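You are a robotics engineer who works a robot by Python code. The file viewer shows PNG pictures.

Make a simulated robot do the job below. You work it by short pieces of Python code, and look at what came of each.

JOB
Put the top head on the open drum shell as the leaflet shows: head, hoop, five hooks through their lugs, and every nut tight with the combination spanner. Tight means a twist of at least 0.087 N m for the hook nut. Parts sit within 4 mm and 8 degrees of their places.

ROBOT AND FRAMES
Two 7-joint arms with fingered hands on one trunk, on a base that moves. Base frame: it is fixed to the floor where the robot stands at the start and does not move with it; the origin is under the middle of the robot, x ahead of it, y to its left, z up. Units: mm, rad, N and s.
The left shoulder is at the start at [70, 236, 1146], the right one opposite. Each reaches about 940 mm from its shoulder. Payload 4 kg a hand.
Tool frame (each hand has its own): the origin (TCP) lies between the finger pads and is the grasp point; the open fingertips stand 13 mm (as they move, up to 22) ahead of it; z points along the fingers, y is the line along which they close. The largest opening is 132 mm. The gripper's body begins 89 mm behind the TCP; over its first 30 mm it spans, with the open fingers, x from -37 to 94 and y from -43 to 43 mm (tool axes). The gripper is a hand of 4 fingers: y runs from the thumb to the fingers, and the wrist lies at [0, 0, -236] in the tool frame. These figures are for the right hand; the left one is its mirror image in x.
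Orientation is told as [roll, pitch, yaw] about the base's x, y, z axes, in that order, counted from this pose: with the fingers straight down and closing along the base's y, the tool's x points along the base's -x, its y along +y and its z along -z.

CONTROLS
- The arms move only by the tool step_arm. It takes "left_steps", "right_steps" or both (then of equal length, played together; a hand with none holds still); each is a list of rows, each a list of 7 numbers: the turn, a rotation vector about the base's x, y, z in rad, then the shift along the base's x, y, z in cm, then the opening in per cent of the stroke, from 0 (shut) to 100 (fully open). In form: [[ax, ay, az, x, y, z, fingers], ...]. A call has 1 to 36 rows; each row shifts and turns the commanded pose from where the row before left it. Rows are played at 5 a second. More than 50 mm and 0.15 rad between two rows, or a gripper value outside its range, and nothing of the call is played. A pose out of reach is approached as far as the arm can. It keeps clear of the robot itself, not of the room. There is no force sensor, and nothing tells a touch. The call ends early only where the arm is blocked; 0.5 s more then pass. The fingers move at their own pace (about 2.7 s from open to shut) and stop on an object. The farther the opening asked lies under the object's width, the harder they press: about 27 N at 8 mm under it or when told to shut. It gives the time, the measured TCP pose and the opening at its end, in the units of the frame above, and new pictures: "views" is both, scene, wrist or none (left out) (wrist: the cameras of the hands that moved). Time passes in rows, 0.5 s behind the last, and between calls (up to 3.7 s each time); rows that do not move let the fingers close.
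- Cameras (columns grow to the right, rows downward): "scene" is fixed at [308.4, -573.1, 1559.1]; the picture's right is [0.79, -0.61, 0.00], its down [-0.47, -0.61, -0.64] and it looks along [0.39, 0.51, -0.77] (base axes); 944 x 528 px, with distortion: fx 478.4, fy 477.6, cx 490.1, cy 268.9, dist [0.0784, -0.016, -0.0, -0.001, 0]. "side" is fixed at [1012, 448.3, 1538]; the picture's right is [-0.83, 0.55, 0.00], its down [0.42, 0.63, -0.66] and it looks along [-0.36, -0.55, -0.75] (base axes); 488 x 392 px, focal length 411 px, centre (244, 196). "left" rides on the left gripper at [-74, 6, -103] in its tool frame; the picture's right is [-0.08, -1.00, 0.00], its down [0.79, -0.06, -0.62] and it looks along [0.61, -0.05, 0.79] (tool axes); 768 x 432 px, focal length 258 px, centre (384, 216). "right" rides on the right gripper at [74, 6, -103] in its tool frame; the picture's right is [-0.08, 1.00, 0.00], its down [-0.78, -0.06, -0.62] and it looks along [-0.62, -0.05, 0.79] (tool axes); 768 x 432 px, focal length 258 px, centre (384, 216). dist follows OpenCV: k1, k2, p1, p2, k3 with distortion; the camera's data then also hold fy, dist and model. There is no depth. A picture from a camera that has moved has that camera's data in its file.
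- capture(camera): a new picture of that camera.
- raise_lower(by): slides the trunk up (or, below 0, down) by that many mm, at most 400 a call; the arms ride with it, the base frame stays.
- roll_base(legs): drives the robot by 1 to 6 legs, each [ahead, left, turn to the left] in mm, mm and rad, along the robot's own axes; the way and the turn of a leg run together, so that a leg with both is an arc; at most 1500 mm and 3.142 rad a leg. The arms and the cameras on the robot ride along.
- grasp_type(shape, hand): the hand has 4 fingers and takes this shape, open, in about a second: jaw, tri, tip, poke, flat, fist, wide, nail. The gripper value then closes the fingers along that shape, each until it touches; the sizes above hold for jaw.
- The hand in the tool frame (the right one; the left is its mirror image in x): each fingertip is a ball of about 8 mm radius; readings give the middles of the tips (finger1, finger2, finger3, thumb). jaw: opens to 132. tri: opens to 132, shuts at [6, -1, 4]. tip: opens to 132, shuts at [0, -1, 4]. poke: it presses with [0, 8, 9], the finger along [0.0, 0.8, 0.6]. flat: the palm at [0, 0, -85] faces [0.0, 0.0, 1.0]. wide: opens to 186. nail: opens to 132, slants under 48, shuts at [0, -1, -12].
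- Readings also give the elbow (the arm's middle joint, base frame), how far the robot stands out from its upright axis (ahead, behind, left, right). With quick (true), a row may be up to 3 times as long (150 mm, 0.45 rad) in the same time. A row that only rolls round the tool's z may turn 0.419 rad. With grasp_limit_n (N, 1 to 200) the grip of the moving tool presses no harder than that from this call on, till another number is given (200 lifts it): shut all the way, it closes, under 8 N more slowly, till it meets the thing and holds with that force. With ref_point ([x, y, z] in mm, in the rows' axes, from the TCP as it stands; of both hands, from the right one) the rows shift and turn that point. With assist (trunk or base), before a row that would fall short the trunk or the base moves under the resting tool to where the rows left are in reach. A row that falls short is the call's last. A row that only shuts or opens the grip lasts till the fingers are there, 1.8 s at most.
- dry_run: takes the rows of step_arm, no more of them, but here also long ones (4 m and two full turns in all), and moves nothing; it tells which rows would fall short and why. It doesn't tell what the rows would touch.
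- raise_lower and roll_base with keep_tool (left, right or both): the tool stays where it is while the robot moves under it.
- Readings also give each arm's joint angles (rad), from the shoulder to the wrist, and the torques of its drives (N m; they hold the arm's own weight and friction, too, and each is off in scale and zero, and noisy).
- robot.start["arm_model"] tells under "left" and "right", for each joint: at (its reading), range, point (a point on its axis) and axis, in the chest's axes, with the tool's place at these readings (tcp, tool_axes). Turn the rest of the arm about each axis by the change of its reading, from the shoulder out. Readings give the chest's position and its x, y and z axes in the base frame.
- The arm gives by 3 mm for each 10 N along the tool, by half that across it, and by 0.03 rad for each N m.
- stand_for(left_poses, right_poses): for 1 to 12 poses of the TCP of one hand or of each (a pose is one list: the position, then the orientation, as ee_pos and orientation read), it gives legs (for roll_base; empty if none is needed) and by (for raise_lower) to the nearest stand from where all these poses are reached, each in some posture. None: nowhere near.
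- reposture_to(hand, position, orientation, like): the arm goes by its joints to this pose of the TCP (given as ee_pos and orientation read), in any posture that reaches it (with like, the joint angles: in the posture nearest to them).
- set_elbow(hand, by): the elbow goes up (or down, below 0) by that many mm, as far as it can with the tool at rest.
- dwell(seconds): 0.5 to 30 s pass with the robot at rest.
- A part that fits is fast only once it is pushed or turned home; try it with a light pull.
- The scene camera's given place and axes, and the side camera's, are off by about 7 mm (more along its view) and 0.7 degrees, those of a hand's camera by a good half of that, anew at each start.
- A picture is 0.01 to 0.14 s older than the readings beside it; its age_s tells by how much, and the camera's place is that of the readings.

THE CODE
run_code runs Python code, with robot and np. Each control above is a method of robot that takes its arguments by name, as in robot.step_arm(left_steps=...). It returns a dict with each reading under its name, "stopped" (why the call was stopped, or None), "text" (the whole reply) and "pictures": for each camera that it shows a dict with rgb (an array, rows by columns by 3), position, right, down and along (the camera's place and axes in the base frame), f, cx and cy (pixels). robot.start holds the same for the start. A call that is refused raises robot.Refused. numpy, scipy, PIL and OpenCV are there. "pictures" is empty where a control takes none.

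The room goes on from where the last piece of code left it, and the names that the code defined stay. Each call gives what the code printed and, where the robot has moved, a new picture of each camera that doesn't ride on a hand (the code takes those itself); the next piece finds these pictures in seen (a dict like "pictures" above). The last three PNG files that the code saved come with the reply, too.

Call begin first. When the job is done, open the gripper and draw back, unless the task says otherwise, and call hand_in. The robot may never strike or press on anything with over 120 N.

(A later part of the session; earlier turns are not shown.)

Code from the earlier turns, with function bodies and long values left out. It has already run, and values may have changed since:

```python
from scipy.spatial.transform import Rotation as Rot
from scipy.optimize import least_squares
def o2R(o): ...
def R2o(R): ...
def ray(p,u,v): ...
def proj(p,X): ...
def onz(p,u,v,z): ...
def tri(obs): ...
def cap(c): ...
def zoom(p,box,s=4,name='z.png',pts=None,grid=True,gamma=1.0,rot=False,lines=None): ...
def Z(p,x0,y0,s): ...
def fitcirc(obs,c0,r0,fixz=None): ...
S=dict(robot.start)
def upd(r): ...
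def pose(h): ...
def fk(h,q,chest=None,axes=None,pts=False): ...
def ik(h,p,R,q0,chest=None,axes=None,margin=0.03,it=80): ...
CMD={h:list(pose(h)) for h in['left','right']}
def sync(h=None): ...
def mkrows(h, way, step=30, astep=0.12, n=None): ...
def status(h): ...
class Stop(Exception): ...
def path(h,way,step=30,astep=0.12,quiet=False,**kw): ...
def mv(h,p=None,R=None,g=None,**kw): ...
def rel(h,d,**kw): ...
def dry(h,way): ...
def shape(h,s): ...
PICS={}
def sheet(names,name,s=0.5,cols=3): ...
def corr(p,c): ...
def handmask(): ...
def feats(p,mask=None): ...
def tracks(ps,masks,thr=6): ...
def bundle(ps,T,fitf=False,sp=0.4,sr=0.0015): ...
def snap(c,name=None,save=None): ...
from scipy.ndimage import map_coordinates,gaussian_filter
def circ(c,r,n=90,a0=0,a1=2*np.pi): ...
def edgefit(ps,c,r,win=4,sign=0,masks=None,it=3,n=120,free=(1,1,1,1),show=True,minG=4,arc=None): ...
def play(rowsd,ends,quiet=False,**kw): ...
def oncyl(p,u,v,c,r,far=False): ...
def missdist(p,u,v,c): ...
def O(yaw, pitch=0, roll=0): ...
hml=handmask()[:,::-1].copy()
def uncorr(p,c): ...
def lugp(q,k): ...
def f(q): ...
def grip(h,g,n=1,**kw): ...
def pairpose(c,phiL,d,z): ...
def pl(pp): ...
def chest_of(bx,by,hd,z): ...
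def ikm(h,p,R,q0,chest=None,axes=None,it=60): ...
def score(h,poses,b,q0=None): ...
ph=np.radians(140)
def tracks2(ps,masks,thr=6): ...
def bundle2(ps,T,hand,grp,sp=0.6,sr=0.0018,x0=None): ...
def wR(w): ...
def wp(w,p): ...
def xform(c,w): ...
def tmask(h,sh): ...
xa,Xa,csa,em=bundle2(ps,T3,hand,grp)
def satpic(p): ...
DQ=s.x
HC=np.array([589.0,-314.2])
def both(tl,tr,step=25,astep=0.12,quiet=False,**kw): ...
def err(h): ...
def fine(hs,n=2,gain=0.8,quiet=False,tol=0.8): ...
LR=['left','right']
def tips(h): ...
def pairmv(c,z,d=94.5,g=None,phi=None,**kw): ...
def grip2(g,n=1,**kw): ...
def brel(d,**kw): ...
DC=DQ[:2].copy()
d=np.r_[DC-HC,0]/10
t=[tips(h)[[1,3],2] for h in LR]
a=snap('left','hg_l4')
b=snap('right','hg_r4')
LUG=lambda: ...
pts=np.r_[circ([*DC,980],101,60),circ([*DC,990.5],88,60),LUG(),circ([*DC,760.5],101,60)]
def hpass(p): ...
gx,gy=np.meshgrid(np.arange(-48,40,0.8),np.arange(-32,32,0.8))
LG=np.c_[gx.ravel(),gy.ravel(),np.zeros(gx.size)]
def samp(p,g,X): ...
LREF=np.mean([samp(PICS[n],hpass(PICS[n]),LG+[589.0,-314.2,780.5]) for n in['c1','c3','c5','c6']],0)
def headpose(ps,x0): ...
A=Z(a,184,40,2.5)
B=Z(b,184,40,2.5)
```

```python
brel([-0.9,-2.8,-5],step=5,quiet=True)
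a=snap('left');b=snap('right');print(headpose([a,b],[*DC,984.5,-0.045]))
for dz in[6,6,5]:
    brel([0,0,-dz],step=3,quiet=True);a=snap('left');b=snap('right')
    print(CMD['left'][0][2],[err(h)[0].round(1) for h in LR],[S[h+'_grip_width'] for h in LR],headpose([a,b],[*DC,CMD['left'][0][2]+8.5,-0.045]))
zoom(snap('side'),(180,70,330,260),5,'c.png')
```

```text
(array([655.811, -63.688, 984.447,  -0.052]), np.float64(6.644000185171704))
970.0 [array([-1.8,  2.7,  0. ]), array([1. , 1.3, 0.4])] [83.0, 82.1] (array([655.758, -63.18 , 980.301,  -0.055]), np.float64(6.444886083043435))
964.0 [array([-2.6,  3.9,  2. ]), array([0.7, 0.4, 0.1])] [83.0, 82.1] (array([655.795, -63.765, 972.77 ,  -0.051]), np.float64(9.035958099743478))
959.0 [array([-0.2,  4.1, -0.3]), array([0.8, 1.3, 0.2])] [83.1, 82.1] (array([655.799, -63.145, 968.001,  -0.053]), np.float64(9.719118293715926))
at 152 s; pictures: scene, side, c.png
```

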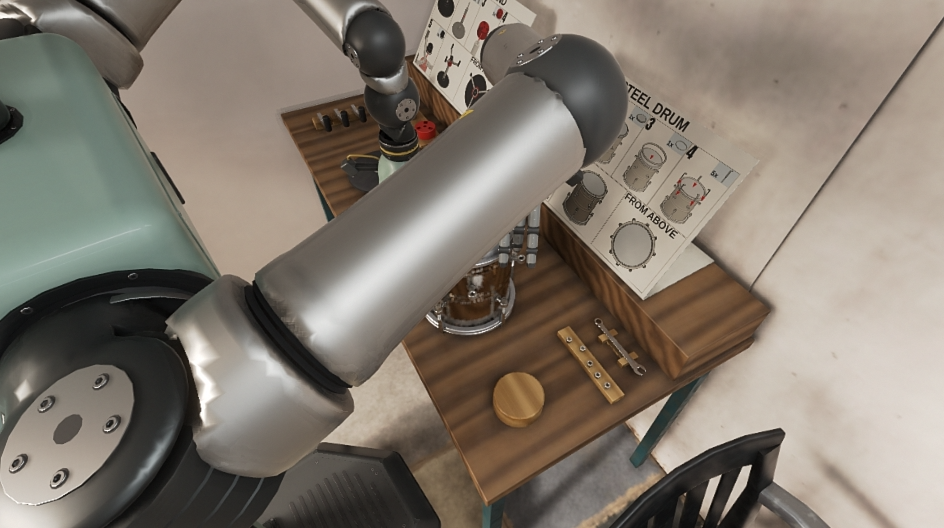

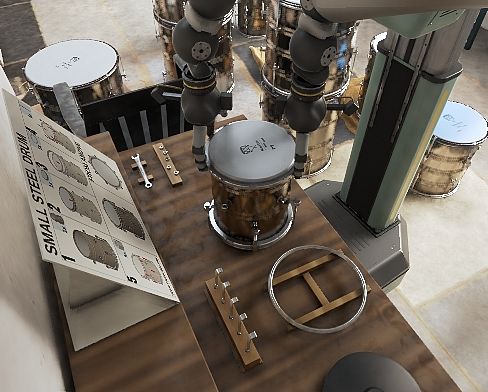

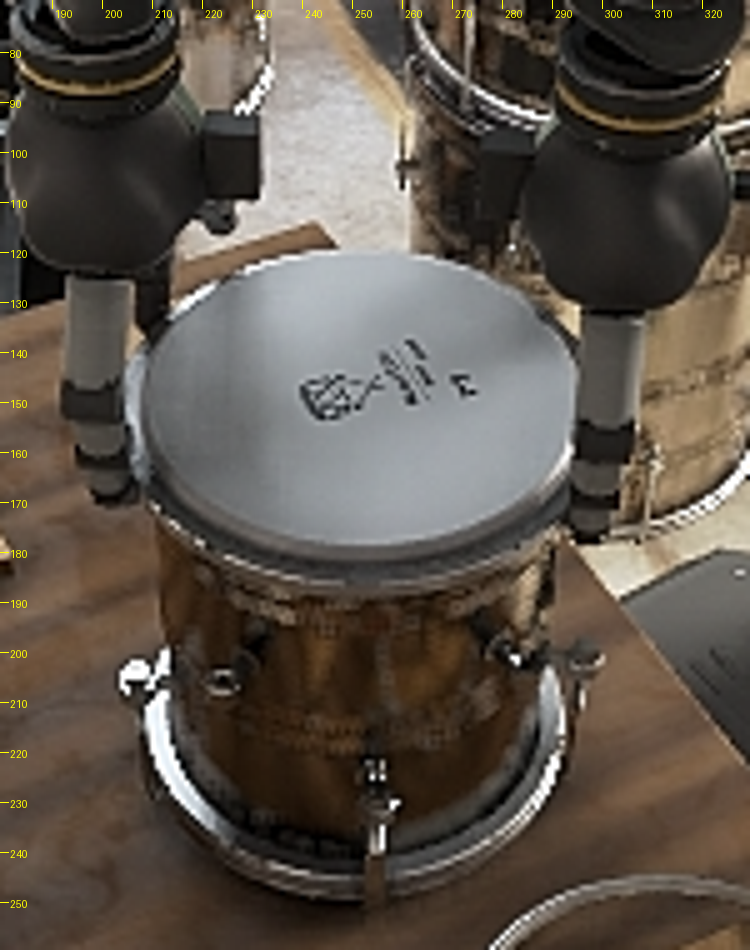

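```python
for dz in[3,2,2,2]:
    brel([0,0,-dz],step=2,quiet=True);a=snap('left');b=snap('right')
    hp_=headpose([a,b],[*DC,max(962,CMD['left'][0][2]+8.5),-0.05])
    print(CMD['left'][0][2],[err(h)[0].round(1) for h in LR],[S[h+'_grip_width'] for h in LR],hp_,hp_[0][2]-(pose('left')[0][2]+pose('right')[0][2])/2)
zoom(a,(184,40,584,400),2,'a.png')
```

```text
956.0 [array([-0.7,  3.9,  0.1]), array([ 2.3,  0.7, -0.5])] [83.1, 82.1] (array([655.751, -63.049, 963.879,  -0.056]), np.float64(7.254854116775837)) 8.079215126572194
954.0 [array([-0.1,  2.6,  1.1]), array([0.8, 1.7, 1. ])] [83.0, 82.3] (array([653.667, -61.314, 963.971,  -0.048]), np.float64(7.306644421152345)) 8.920773180516562
952.0 [array([-1.2,  3.3,  0.5]), array([1.3, 0.9, 0.4])] [83.1, 82.2] (array([655.814, -62.654, 963.135,  -0.051]), np.float64(6.5329880728005145)) 10.685435320944862
950.0 [array([-1.3,  3.8,  1. ]), array([0.4, 2.1, 0.4])] [83.1, 82.2] (array([656.285, -63.908, 964.438,  -0.048]), np.float64(7.503346038856148)) 13.738330022725904
at 155 s; pictures: scene, side, a.png
```

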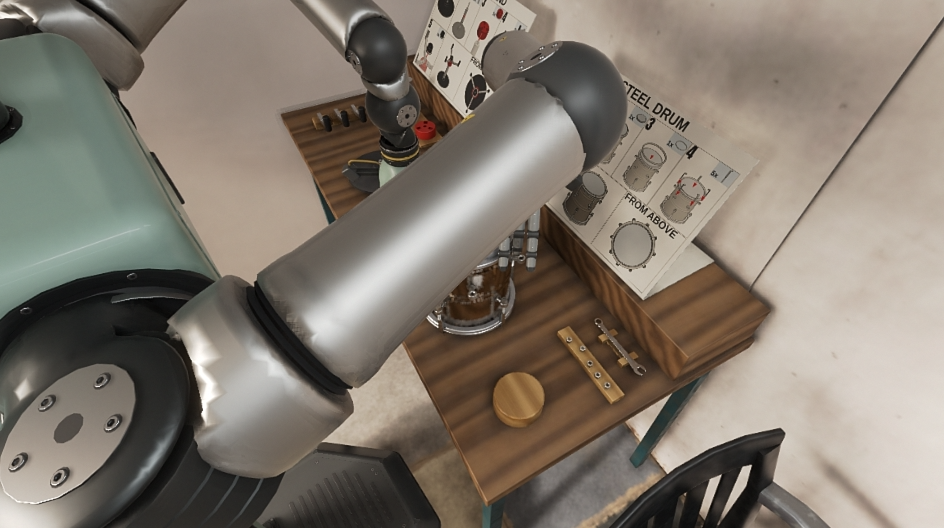

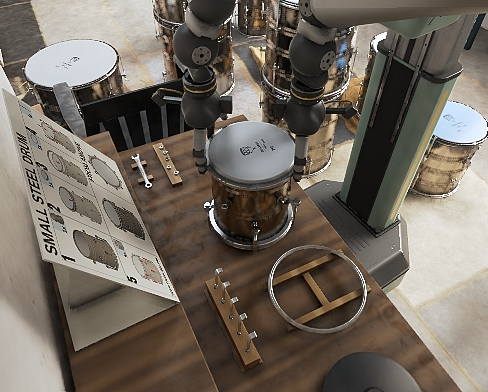

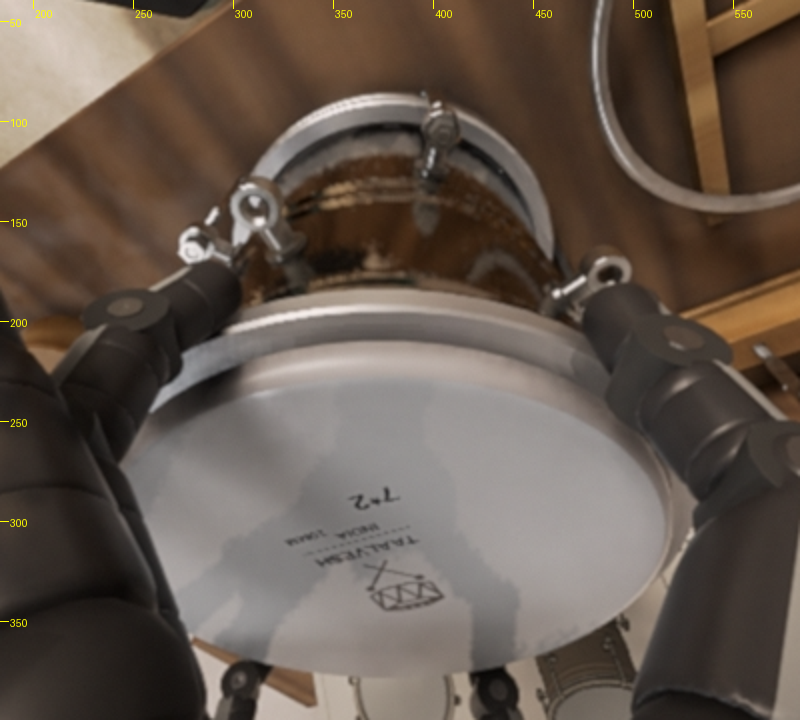

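```python
grip2(100,2)
u=np.array([np.cos(ph),np.sin(ph),0])
both((CMD['left'][0]+15*u,None),(CMD['right'][0]-15*u,None),quiet=True)
brel([0,0,100],quiet=True);fine(LR)
a=snap('left','hd_l');b=snap('right','hd_r')
print(headpose([a,b],[*DC,964,-0.05]))
pts=np.r_[circ([*DC,953.5],101,60),LUG()]
zoom(a,(234,60,534,320),3,'a.png',pts=pts)
zoom(b,(234,60,534,320),3,'b.png',pts=pts)
hp=[satpic(PICS[n]) for n in['l0','l1','l3','l4','l5','l6']]
ho=edgefit(hp,[652,182,760],101,5,1,[hml]*6,4,minG=6)
hi=edgefit(hp,[652,182,760],93,5,-1,[hml]*6,4,minG=6)
```

```text
left p=[ 570.     6.1 1049.4] o=[0.003 0.002 2.439] w=131.9 err=[-0.9  0.7 -0.6] aerr=[-0.004  0.    -0.004] q=[ 2.18  0.64 -1.99  2.22 -1.24  0.36  0.84]
right p=[ 738.  -136.3 1049.8] o=[-0.004  0.005  2.442] w=131.2 err=[-0.7 -0.9 -0.2] aerr=[-0.    -0.006 -0.001] q=[ 2.01 -0.01 -2.04  1.26 -1.25  0.56 -1.19]
(array([655.593, -63.84 , 963.671,  -0.052]), np.float64(5.432071798980888))
circle [653.061 181.284 764.244 103.014] n 644 med 0.356185677124607
circle [653.082 181.422 760.846  93.407] n 685 med 0.2983239166570826
at 160 s; pictures: scene, side, a.png, b.png
```

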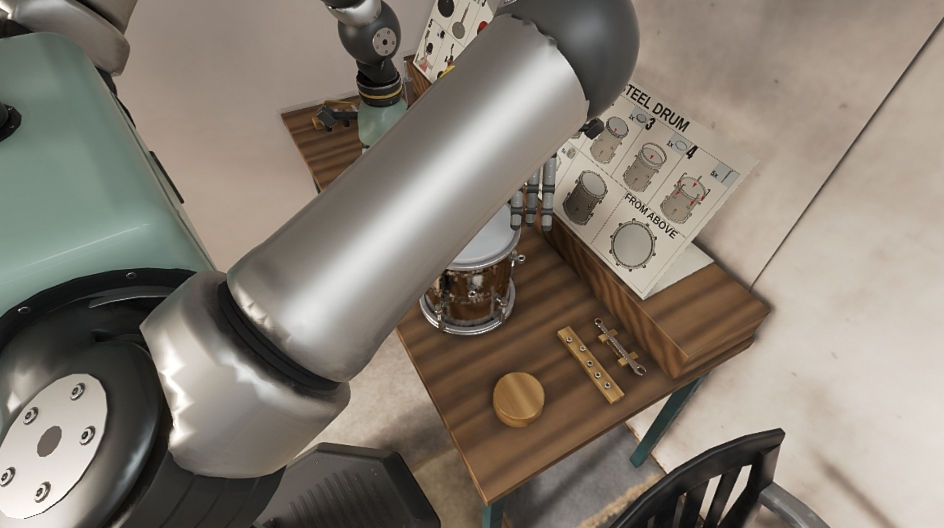

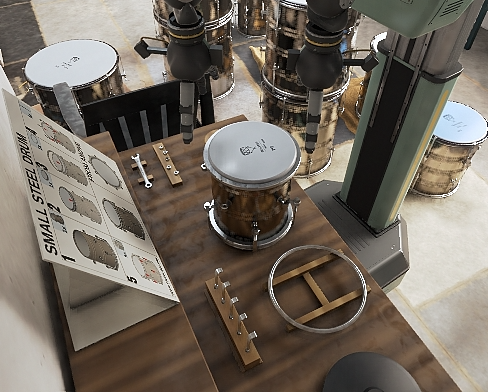

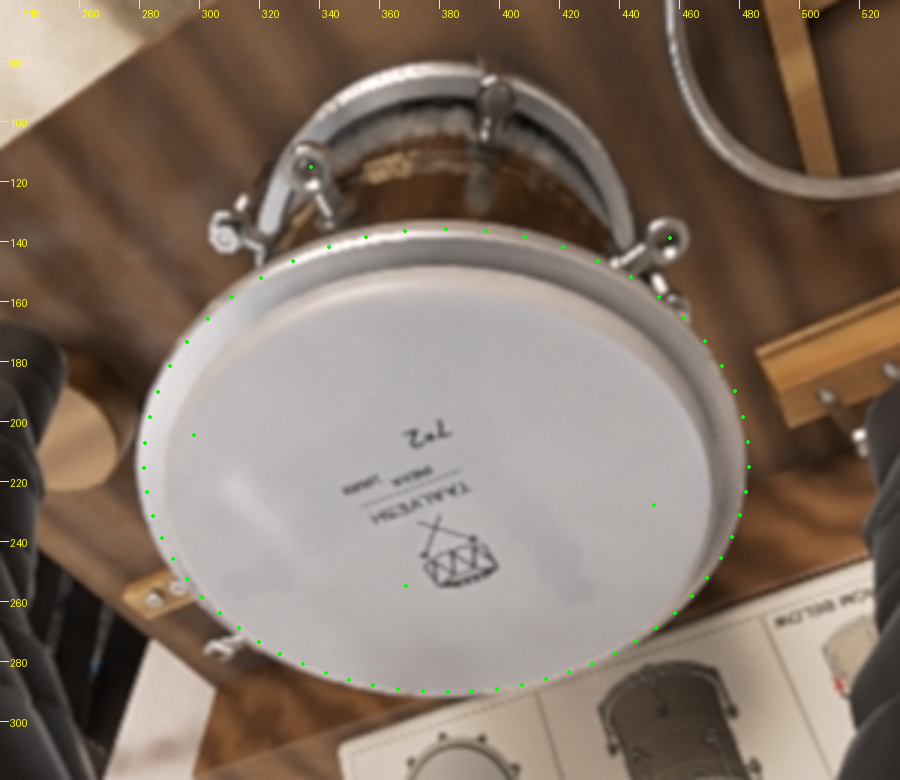

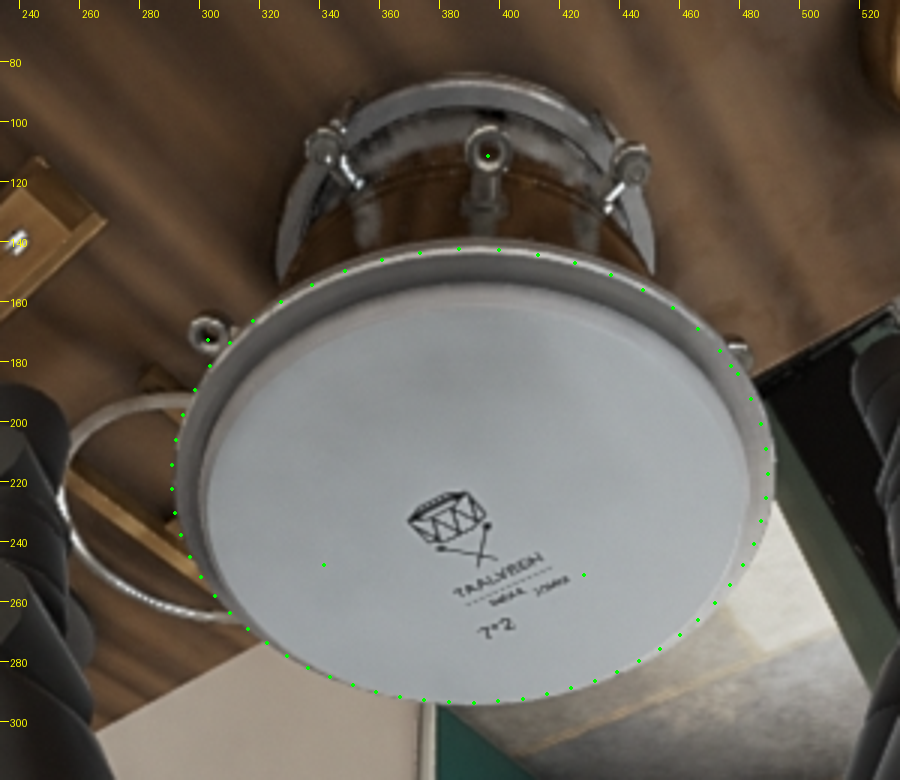

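```python
HP=np.array([653.1,181.35]);TA=-0.14;un=np.array([np.cos(TA),np.sin(TA),0]);ut=np.array([-np.sin(TA),np.cos(TA),0])
def hoopposes(c,z,d,swap):
    c=np.array([c[0],c[1],z]);s_=1 if swap else -1
    return {'left':(c+s_*d*un,O(np.pi+TA)),'right':(c-s_*d*un,O(TA))}
res=[]
for swap in[0,1]:
  PL=[hoopposes(HP,764,107,swap),hoopposes(HP,1000,107,swap),hoopposes(DC,1000,107,swap),hoopposes(DC,958,107,swap)]
  for bx in[130,200]:
    for by in[-50,50,150,250]:
      for hd in[-0.5,-0.14,0.25]:
        for z in[1270]:
          sc_={h:score(h,[p[h] for p in PL],(bx,by,hd,z)) for h in LR}
          res.append((min(m for h in sc_ for m,j in sc_[h]),swap,(bx,by,hd,z),sc_))
res.sort(key=lambda r:-r[0])
for r in res[:8]:print(r[0],r[1],r[2],{h:[(float(m),j) for m,j in v] for h,v in r[3].items()})
```

```text
0.17 1 (200, 250, -0.5, 1270) {'left': [(0.41, 5), (0.31, 5), (0.2, 2), (0.21, 2)], 'right': [(0.17, 2), (0.22, 2), (0.41, 5), (0.41, 3)]}
0.08 0 (200, 150, -0.14, 1270) {'left': [(0.37, 5), (0.08, 4), (0.17, 2), (0.14, 2)], 'right': [(0.1, 2), (0.2, 2), (0.34, 3), (0.34, 3)]}
0.04 0 (200, 50, 0.25, 1270) {'left': [(0.39, 5), (0.26, 4), (0.06, 2), (0.04, 2)], 'right': [(0.35, 5), (0.36, 5), (0.3, 5), (0.32, 5)]}
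0.02 0 (130, 50, 0.25, 1270) {'left': [(0.4, 5), (0.41, 5), (0.03, 2), (0.02, 2)], 'right': [(0.28, 2), (0.31, 5), (0.29, 3), (0.32, 3)]}
0.02 0 (200, -50, 0.25, 1270) {'left': [(0.42, 3), (0.21, 4), (0.32, 2), (0.28, 2)], 'right': [(0.02, 2), (0.18, 2), (0.33, 5), (0.37, 3)]}
-0.01 1 (200, -50, 0.25, 1270) {'left': [(0.43, 5), (0.34, 5), (-0.0, 2), (-0.01, 2)], 'right': [(0.11, 2), (0.15, 2), (0.12, 4), (0.14, 4)]}
-0.01 1 (200, 50, -0.14, 1270) {'left': [(0.44, 5), (0.31, 5), (0.31, 2), (0.3, 2)], 'right': [(-0.01, 2), (0.02, 2), (0.24, 4), (0.26, 4)]}
-0.04 1 (130, 50, -0.14, 1270) {'left': [(0.44, 5), (0.29, 5), (0.16, 2), (0.16, 2)], 'right': [(-0.04, 2), (0.0, 2), (0.41, 5), (0.45, 5)]}
at 160 s; pictures: none, as the robot has not moved
```

```python
res=[]
PL=[hoopposes(HP,764,107,1),hoopposes(HP,1000,107,1),hoopposes(DC,1000,107,1),hoopposes(DC,958,107,1)]
for bx in[190,240]:
    for by in[230,280,330]:
      for hd in[-0.85,-0.7,-0.55]:
        for z in[1230,1330]:
          sc_={h:score(h,[p[h] for p in PL],(bx,by,hd,z)) for h in LR}
          res.append((min(m for h in sc_ for m,j in sc_[h]),1,(bx,by,hd,z),sc_))
res.sort(key=lambda r:-r[0])
for r in res[:6]:print(r[0],r[1],r[2],{h:[(float(m),j) for m,j in v] for h,v in r[3].items()})
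# other things on the left part of the table
l0=PICS['l0'];l3=PICS['l3']
m=(Xa[:,1]>250)&(Xa[:,2]>760)&(Xa[:,0]<900)&(em<1.2);print(np.round(Xa[m][np.argsort(-Xa[m][:,2])][:12]))
```

```text
0.23 1 (240, 330, -0.7, 1330) {'left': [(0.5, 5), (0.32, 5), (0.3, 2), (0.28, 2)], 'right': [(0.23, 2), (0.24, 2), (0.41, 3), (0.38, 3)]}
0.22 1 (240, 330, -0.7, 1230) {'left': [(0.37, 5), (0.29, 5), (0.25, 3), (0.27, 3)], 'right': [(0.22, 2), (0.3, 2), (0.42, 3), (0.39, 3)]}
0.21 1 (240, 280, -0.55, 1230) {'left': [(0.37, 5), (0.31, 5), (0.21, 2), (0.22, 2)], 'right': [(0.22, 2), (0.31, 2), (0.37, 4), (0.38, 4)]}
0.21 1 (240, 280, -0.55, 1330) {'left': [(0.49, 5), (0.33, 5), (0.22, 2), (0.21, 2)], 'right': [(0.23, 2), (0.24, 2), (0.41, 3), (0.38, 3)]}
0.12 1 (190, 280, -0.55, 1230) {'left': [(0.37, 5), (0.29, 5), (0.12, 3), (0.14, 2)], 'right': [(0.19, 2), (0.26, 2), (0.42, 5), (0.39, 3)]}
0.12 1 (240, 280, -0.7, 1330) {'left': [(0.51, 3), (0.29, 5), (0.32, 5), (0.37, 5)], 'right': [(0.13, 2), (0.12, 2), (0.4, 5), (0.44, 3)]}
[[780. 600. 796.]
 [718. 416. 781.]
 [715. 411. 781.]
 [882. 496. 779.]
 [712. 409. 777.]
 [713. 409. 777.]
 [880. 485. 776.]
 [706. 409. 768.]
 [880. 380. 762.]]
at 160 s; pictures: none, as the robot has not moved
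```

```python
def goto_base(x,y,hd,**kw):
    bx,by,h0=S['robot x, y, heading'];d=Rot.from_euler('z',-h0).as_matrix()@[x-bx,y-by,0]
    legs=[]
    if np.hypot(*d[:2])>3:legs.append([float(d[0]),float(d[1]),0.])
    if abs(hd-h0)>0.01:legs.append([0.,0.,float(hd-h0)])
    if kw.pop('turnfirst',False) and len(legs)==2:
        d=Rot.from_euler('z',-hd).as_matrix()@[x-bx,y-by,0];legs=[legs[1],[float(d[0]),float(d[1]),0.]]
    if not legs:return
    r=upd(robot.roll_base(legs=legs,**kw));sync();print('base',r['stopped'],S['robot x, y, heading'],[S[h+'_ee_pos'] for h in LR])
    if r['stopped']:print(r['text'][-500:]);raise Stop()
goto_base(215,260,-0.55)
pp=hoopposes(HP,1040,125,1)
path('left',[([740,230,1060],O(np.pi+TA)),(pp['left'][0]+[0,0,20],None)],astep=0.145)
path('right',[([560,20,1050],O(0.6)),(pp['right'][0],pp['right'][1])],astep=0.145)
```

```text
base None [212.0, 257.4, -0.537] [[651.2, 172.8, 1051.1], [723.4, -36.0, 1048.8]]
left p=[ 776.4  164.5 1060.2] o=[-0.004 -0.001  2.998] w=131.9 err=[-0.5  0.6  0.2] aerr=[ 0.004  0.    -0.004] q=[ 2.2   0.59 -2.17  1.81 -1.24  0.44  1.53]
right p=[ 527.7  199.1 1039.4] o=[ 0.002 -0.001 -0.139] w=131.2 err=[-1.6  0.3 -0.6] aerr=[ 0.002 -0.001  0.001] q=[ 2.06 -0.14 -1.66  2.   -1.21  0.37  1.78]
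at 171 s; pictures: scene, side
```

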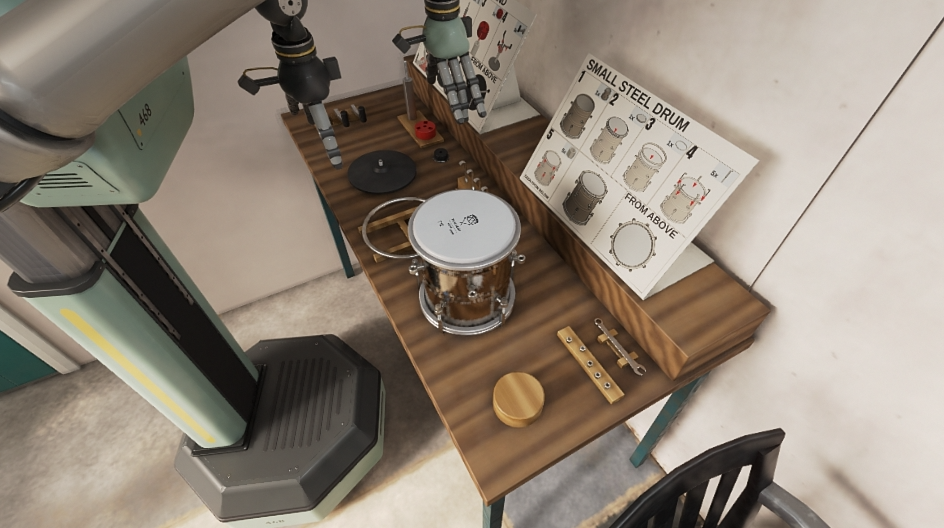

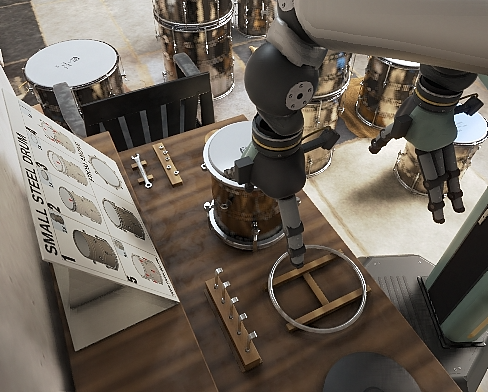

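```python
def hoopmv(c,z,d,g=None,**kw):
    pp=hoopposes(c,z,d,1);return both((*pp['left'],g),(*pp['right'],g),**kw)
hoopmv(HP,1000,113,quiet=True)
hoopmv(HP,860,113,60,quiet=True);fine(LR)
a=snap('left','hp_l','a.png');b=snap('right','hp_r','b.png')
zoom(a,(270,150,500,330),5,'c.png',gamma=0.8)
```

```text
left p=[765.7 164.8 859.8] o=[-0.001  0.004  2.997] w=79.3 err=[ 0.7 -0.8 -0.2] aerr=[ 0.    -0.004 -0.005] q=[ 1.79  0.56 -2.23  1.75 -1.01  0.08  1.55]
right p=[539.8 198.4 860.1] o=[ 0.001  0.    -0.138] w=81.1 err=[-1.4  1.3  0.1] aerr=[ 0.001 -0.     0.002] q=[ 1.75 -0.29 -2.04  1.83 -1.03  0.04  1.69]
at 175 s; pictures: scene, side, a.png, b.png, c.png
```

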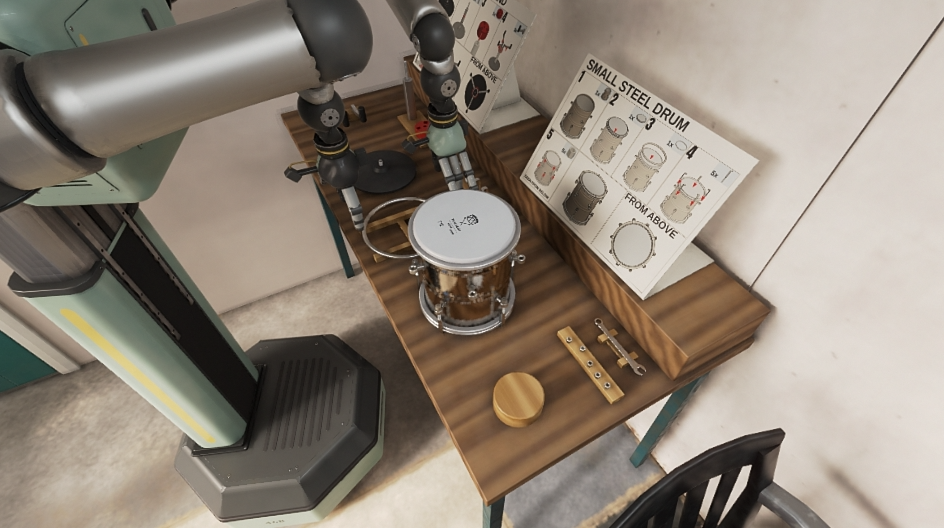

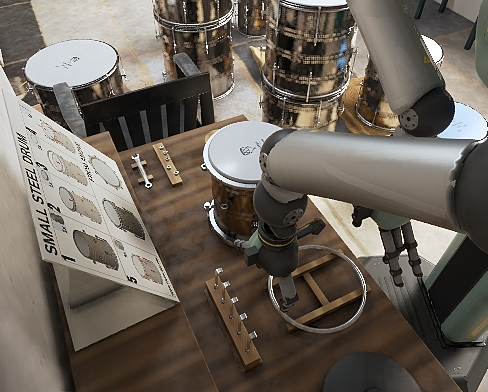

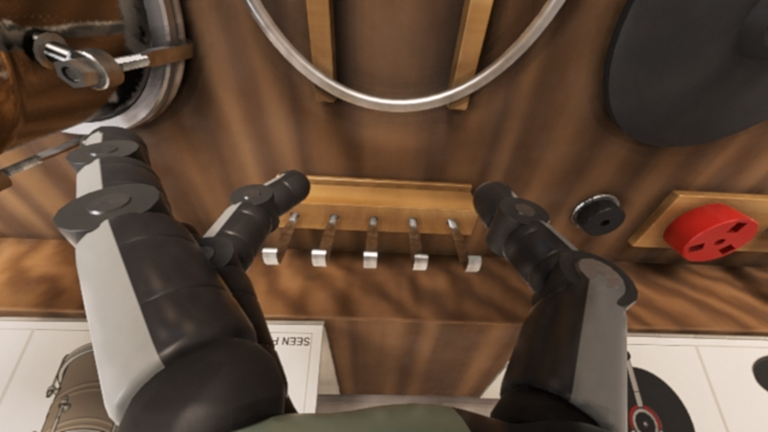

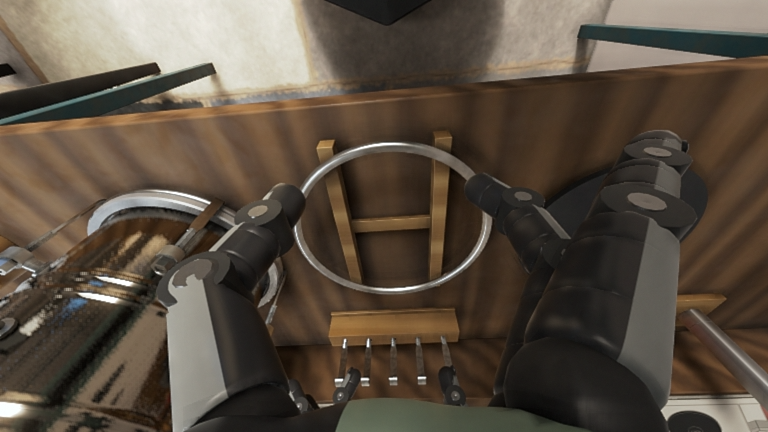

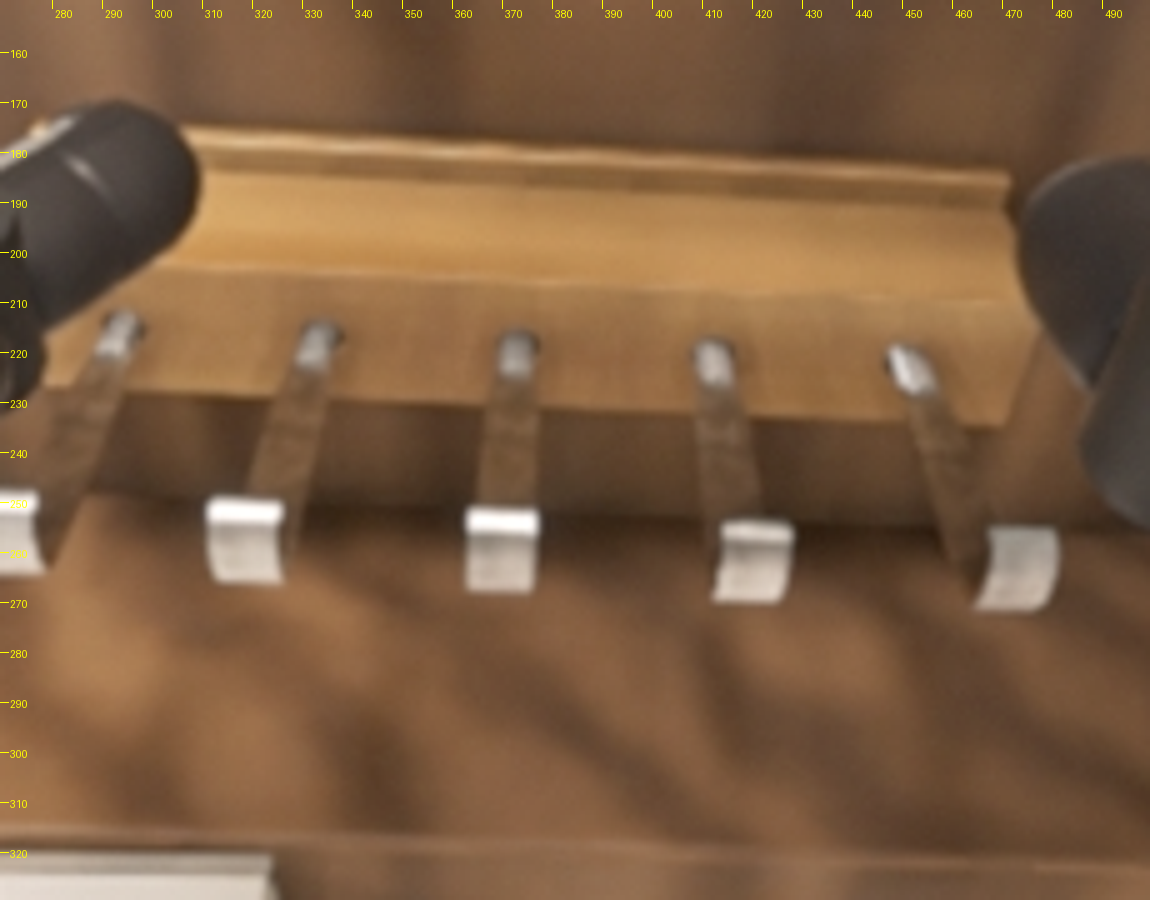

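```python
def torusfit(ps,masks,q0,win=3,minG=6,it=3,free=(1,1,1,1,1),n=120):
    q=np.array(q0,float)
    for k in range(it):
        obs=[]
        for j,p in enumerate(ps):
            g=gaussian_filter(satpic(p)['rgb'][...,0],0.7);H,W=g.shape
            C=circ(q[:3],q[3],n);a=proj(p,C);tg=np.roll(a,-1,0)-np.roll(a,1,0);N=np.c_[tg[:,1],-tg[:,0]];N/=np.linalg.norm(N,axis=1)[:,None]
            T_=np.roll(C,-1,0)-np.roll(C,1,0);V=C-p['position'];Bn=np.cross(T_,V);Bn/=np.linalg.norm(Bn,axis=1)[:,None]
            t=np.arange(-win,win+.01,.25)
            for sg in(1,-1):
                e=proj(p,C+sg*q[4]*Bn)
                for u,nn,c in zip(e,N,a):
                    nn=nn*np.sign((u-c)@nn)
                    if not(4<u[0]<W-5 and 4<u[1]<H-5) or masks[j][int(u[1]),int(u[0])]==0:continue
                    d=np.gradient(map_coordinates(g,[u[1]+t*nn[1],u[0]+t*nn[0]],order=1))*4;m=d.argmax()
                    if 0<m<len(t)-1 and d[m]>minG:obs.append((j,*(u+t[m]*nn)))
        rays=[ray(ps[j],u,v) for j,u,v in obs];O_=np.array([r_[0] for r_ in rays]);D=np.array([r_[1] for r_ in rays]);q1=q.copy()
        def f(q):
            t=(q[2]-O_[:,2])/D[:,2]
            for _ in range(6):
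                X=O_+D*t[:,None];w=X[:,:2]-q[:2];w/=np.linalg.norm(w,axis=1)[:,None];C=np.c_[q[:2]+q[3]*w,np.full(len(w),q[2])];t=((C-O_)*D).sum(1)
            return np.r_[np.linalg.norm(O_+D*t[:,None]-C,axis=1)-q[4],(q-q1)*(1-np.array(free))*1e3]
        s=least_squares(f,q,loss='cauchy',f_scale=0.5);q=s.x
    print('torus',q,len(obs),np.median(np.abs(s.fun)));return q
full=np.full((432,768),255,np.uint8)
tq=torusfit([PICS[n] for n in['l0','l1','l3','l4','l5','l6','hp_l','hp_r']],[hml]*6+[full,full],[653.1,181.35,762.5,98.2,4.3])
torusfit([PICS[n] for n in['hp_l','hp_r']],[full,full],tq)
for p,uv in[(a,(325,102)),(a,(336,101)),(a,(447,108)),(a,(468,109)),(b,(318,149)),(b,(333,148)),(b,(435,139)),(b,(452,138))]:
    w=onz(p,*uv,758)-np.r_[HP,758];print(w@un,w@ut)
```

```text
torus [653.212 181.352 762.037  98.387   4.835] 1636 0.30403658667794886
torus [653.413 181.831 760.915  98.88    4.543] 302 0.25315510863905555
101.10500260379821 -48.330199514289866
99.81974541783 -40.10468146923493
98.96257012325609 43.58573740791335
98.56381426669758 59.67568377705179
-98.8531112230918 -55.57949593024392
-98.83131266181539 -42.78031844364214
-100.57254481516858 42.36428562831224
-100.42996628689434 56.20902010959126
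at 175 s; pictures: none, as the robot has not moved
```

```python
HP=np.array([653.2,181.4])
hoopmv(HP,800,113,24.5,quiet=True,step=15);grip2(24.5,2)
hoopmv(HP,762,113,quiet=True,step=10);fine(LR)
def rep():
    print([ (S[h+'_grip_width'],round(err(h)[0]@un,1),round(err(h)[0]@ut,1),round(err(h)[0][2],1)) for h in LR],[np.round(np.hypot(*(tips(h)[[1,3],:2]-HP).T),1) for h in LR],[tips(h)[[1,3],2].round(1) for h in LR])
rep()
for d in[109,107,105.5,104.3]:
    hoopmv(HP,762,d,quiet=True,step=2);rep()
a=snap('left','hq_l');b=snap('right','hq_r')
zoom(a,(234,100,534,300),3,'a.png');zoom(b,(234,100,534,400),3,'b.png')
```

```text
left p=[764.4 165.8 760.8] o=[0.002 0.003 2.997] w=31.8 err=[-0.7  0.2 -1.2] aerr=[-0.002 -0.003 -0.005] q=[ 1.52  0.54 -2.16  1.57 -0.96 -0.04  1.43]
right p=[541.  197.1 761.3] o=[-0.001  0.002 -0.14 ] w=32.1 err=[-0.3 -0.1 -0.7] aerr=[-0.001  0.002  0.   ] q=[ 1.38 -0.24 -2.05  1.61 -1.15 -0.21  1.46]
[(31.8, np.float64(-0.7), np.float64(0.1), np.float64(-1.2)), (32.1, np.float64(-0.3), np.float64(-0.1), np.float64(-0.7))] [array([114.1, 115.3]), array([115.6, 116.6])] [array([755.6, 757.4]), array([756.4, 757.4])]
[(31.8, np.float64(-0.4), np.float64(-1.7), np.float64(-0.4)), (32.1, np.float64(-0.8), np.float64(-0.3), np.float64(1.0))] [array([110.9, 111.3]), array([112.2, 113.3])] [array([756.4, 758.2]), array([758.1, 759.1])]
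[(31.8, np.float64(0.3), np.float64(-0.5), np.float64(0.0)), (31.9, np.float64(-1.1), np.float64(0.4), np.float64(0.1))] [array([109.4, 110.3]), array([110.6, 111.5])] [array([756.8, 758.6]), array([757.2, 758.2])]
[(34.1, np.float64(1.6), np.float64(-0.9), np.float64(-0.2)), (30.4, np.float64(-1.2), np.float64(0.7), np.float64(-0.3))] [array([109.2, 110.1]), array([109.4, 110.1])] [array([756.6, 758. ]), array([756.7, 757.7])]
[(33.5, np.float64(2.1), np.float64(-0.9), np.float64(1.1)), (32.4, np.float64(-2.3), np.float64(0.2), np.float64(-0.7))] [array([108.5, 108.7]), array([109.7, 109.1])] [array([757.9, 759.8]), array([755., 758.])]
at 183 s; pictures: scene, side, a.png, b.png
```

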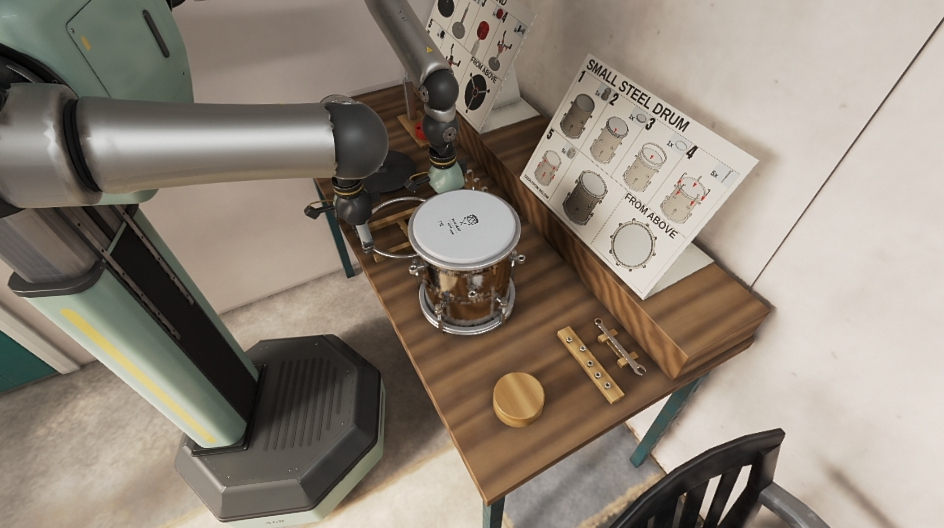

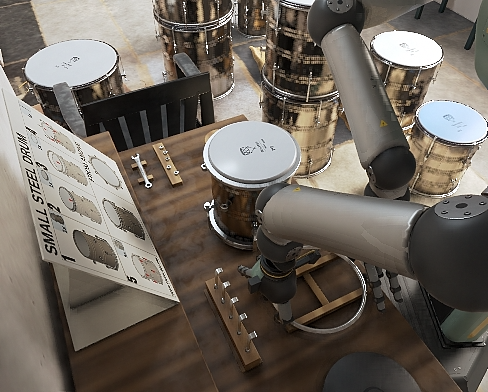

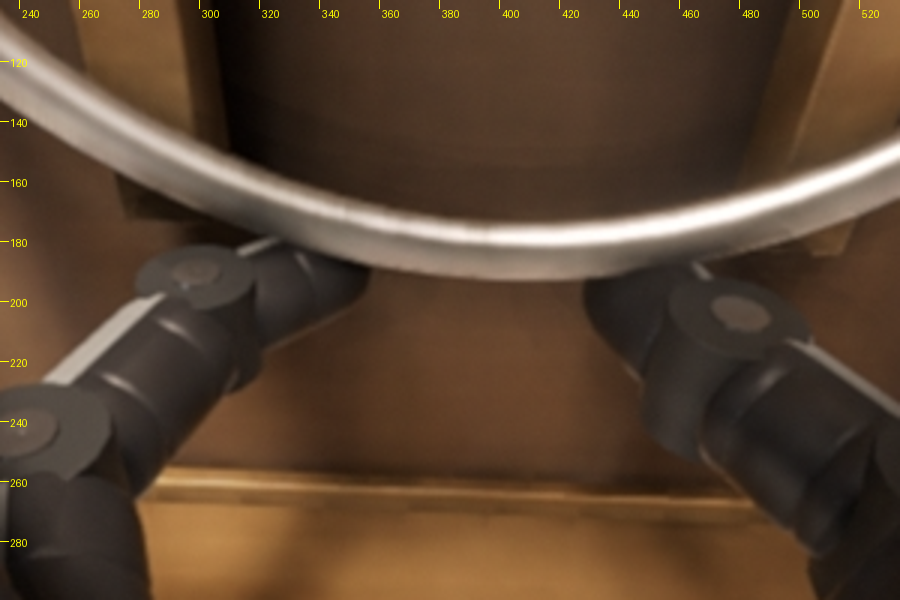

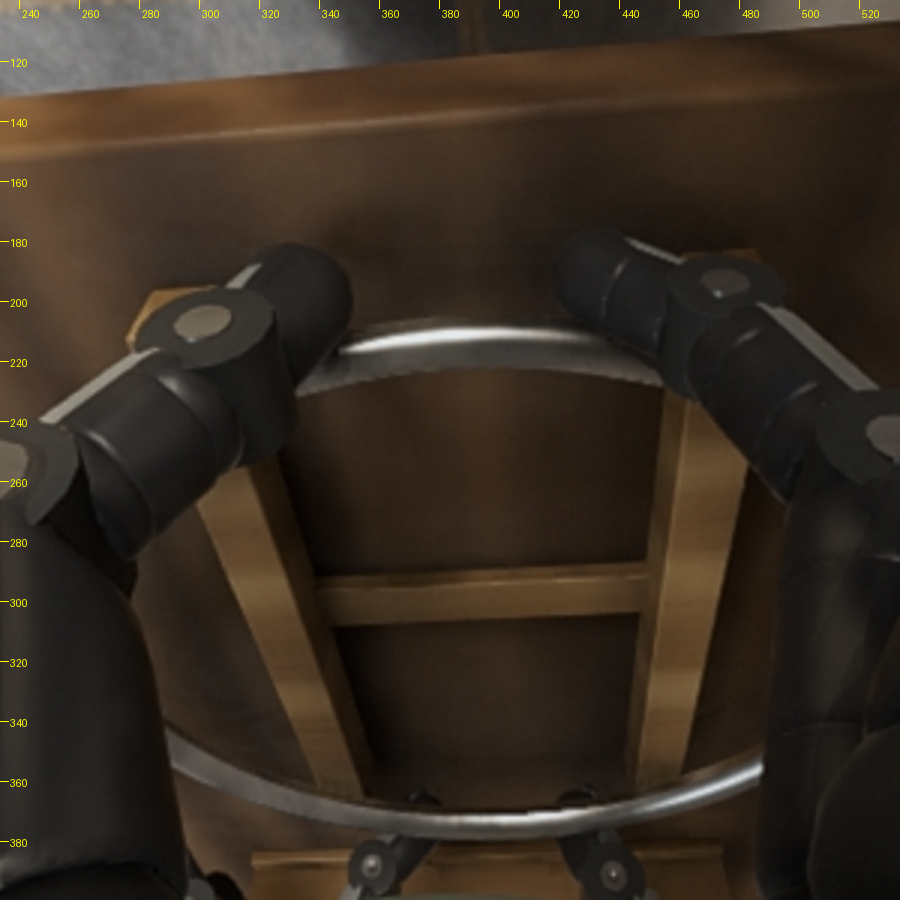

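```python
hoopmv(HP,762,104,quiet=True)
hoopmv(HP,782,104,quiet=True,step=5);rep()
robot.dwell(seconds=1)
a=snap('left');b=snap('right')
tq2=torusfit([a,b],[full,full],[*HP,782,98.6,4.5],win=5,free=(1,1,1,0,0))
pts=np.r_[circ([*HP,782],98.4,80)]
zoom(a,(134,0,634,300),2,'a.png',pts=pts);zoom(b,(234,100,534,400),3,'b.png',pts=pts)
print(robot.dry_run(left_steps=[[0,0,0,0,0,22,24.5],[0,0,0,*np.r_[DC-HP,0]/10,24.5],[0,0,0,0,0,-5,24.5]],right_steps=[[0,0,0,0,0,22,24.5],[0,0,0,*np.r_[DC-HP,0]/10,24.5],[0,0,0,0,0,-5,24.5]])['text'][:200])
```

```text
[(31.3, np.float64(2.7), np.float64(-1.4), np.float64(-2.0)), (30.0, np.float64(-3.5), np.float64(0.6), np.float64(-1.2))] [array([109. , 109.5]), array([109.9, 109.9])] [array([774.8, 776.1]), array([777. , 777.8])]
torus [652.344 182.587 781.956  98.6     4.5  ] 188 0.40642829470470954
every row is in reach
left fingertips at the last pose, as now bent (base frame): [[721.0, -176.0, 964.0], [755.0, -102.0, 947.0], [768.0, -178.0, 961.0], [762.0, -52.0, 949.0]]
right fingertips at th
at 186 s; pictures: scene, side, a.png, b.png
```

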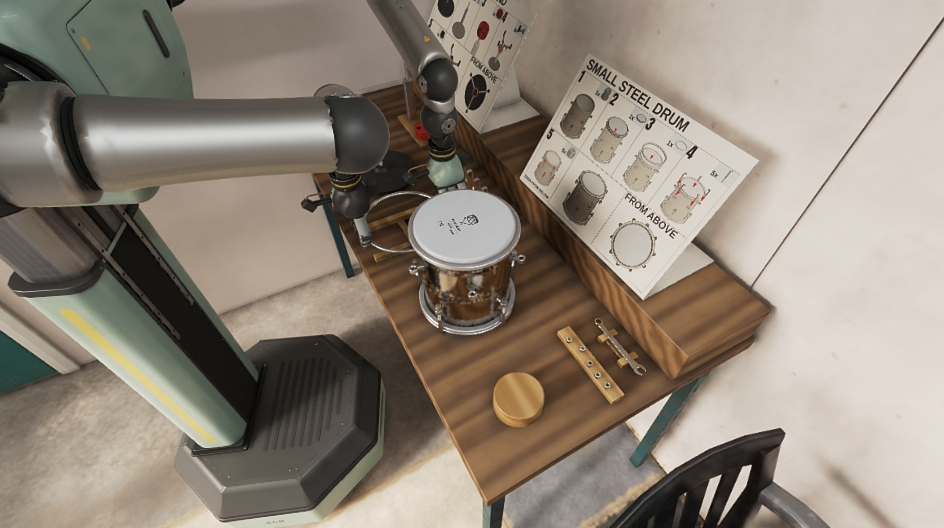

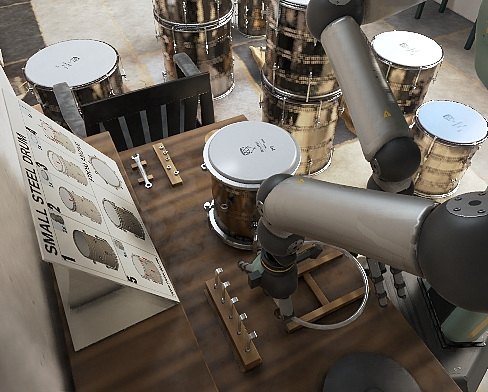

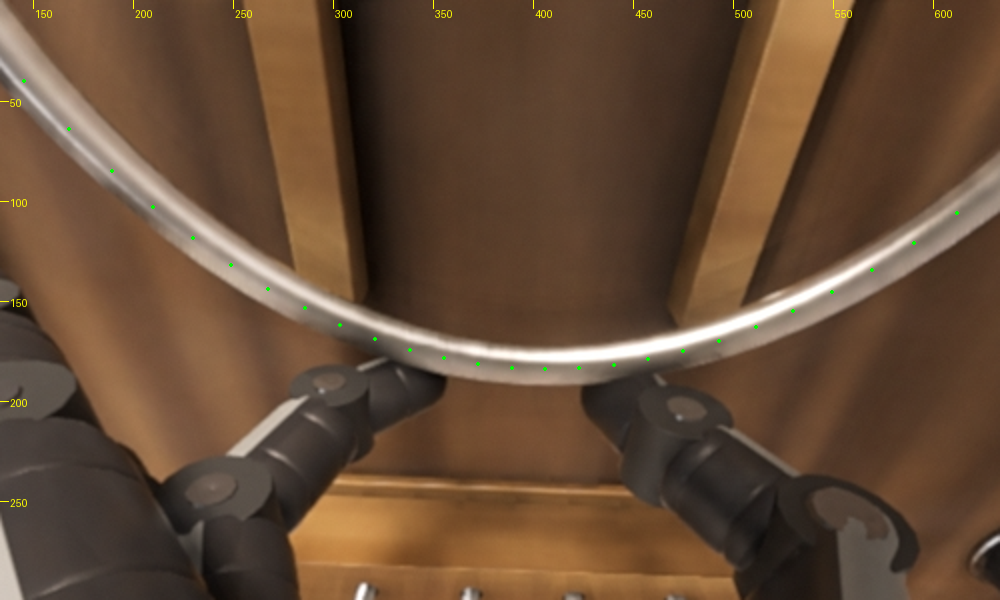

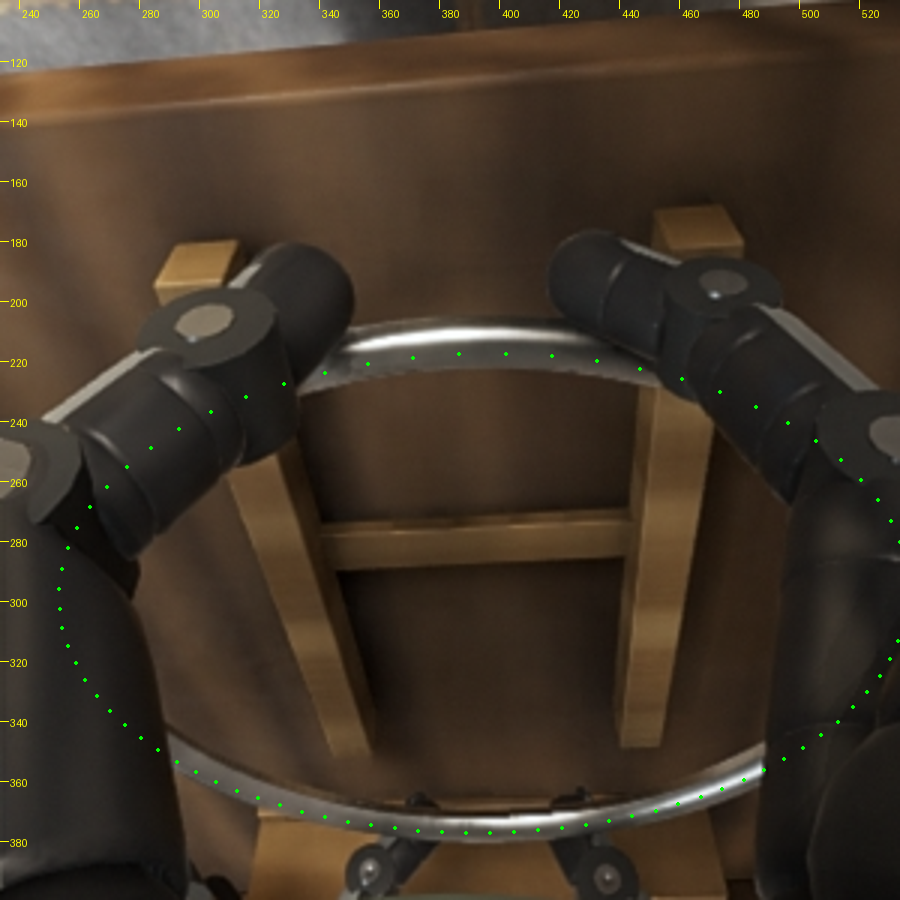

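```python
DC=np.array([655.6,-63.2])
hoopmv(HP+[0,5],1000,104,quiet=True,step=12);rep()
hoopmv(DC,1000,104,quiet=True,step=12)
hoopmv(DC,975,104,quiet=True,step=8);rep()
robot.dwell(seconds=0.5)
a=snap('left');b=snap('right')
pts=np.r_[circ([*DC,975],98.4,80)]
zoom(a,(134,0,634,300),2,'a.png',pts=pts);zoom(b,(234,100,534,400),3,'b.png',pts=pts)
zoom(snap('side'),(180,70,330,260),5,'c.png')
```

```text
[(32.9, np.float64(2.5), np.float64(1.0), np.float64(-1.3)), (32.6, np.float64(-3.1), np.float64(1.7), np.float64(-0.6))] [array([107.2, 110.6]), array([111.6, 109.8])] [array([994.3, 994.2]), array([994.7, 996. ])]
[(31.8, np.float64(2.4), np.float64(-1.3), np.float64(0.7)), (31.9, np.float64(-3.2), np.float64(-2.1), np.float64(-0.6))] [array([302.5, 259.6]), array([231.5, 280. ])] [array([970.9, 972.6]), array([969.3, 970.9])]
at 197 s; pictures: scene, side, a.png, b.png, c.png
```

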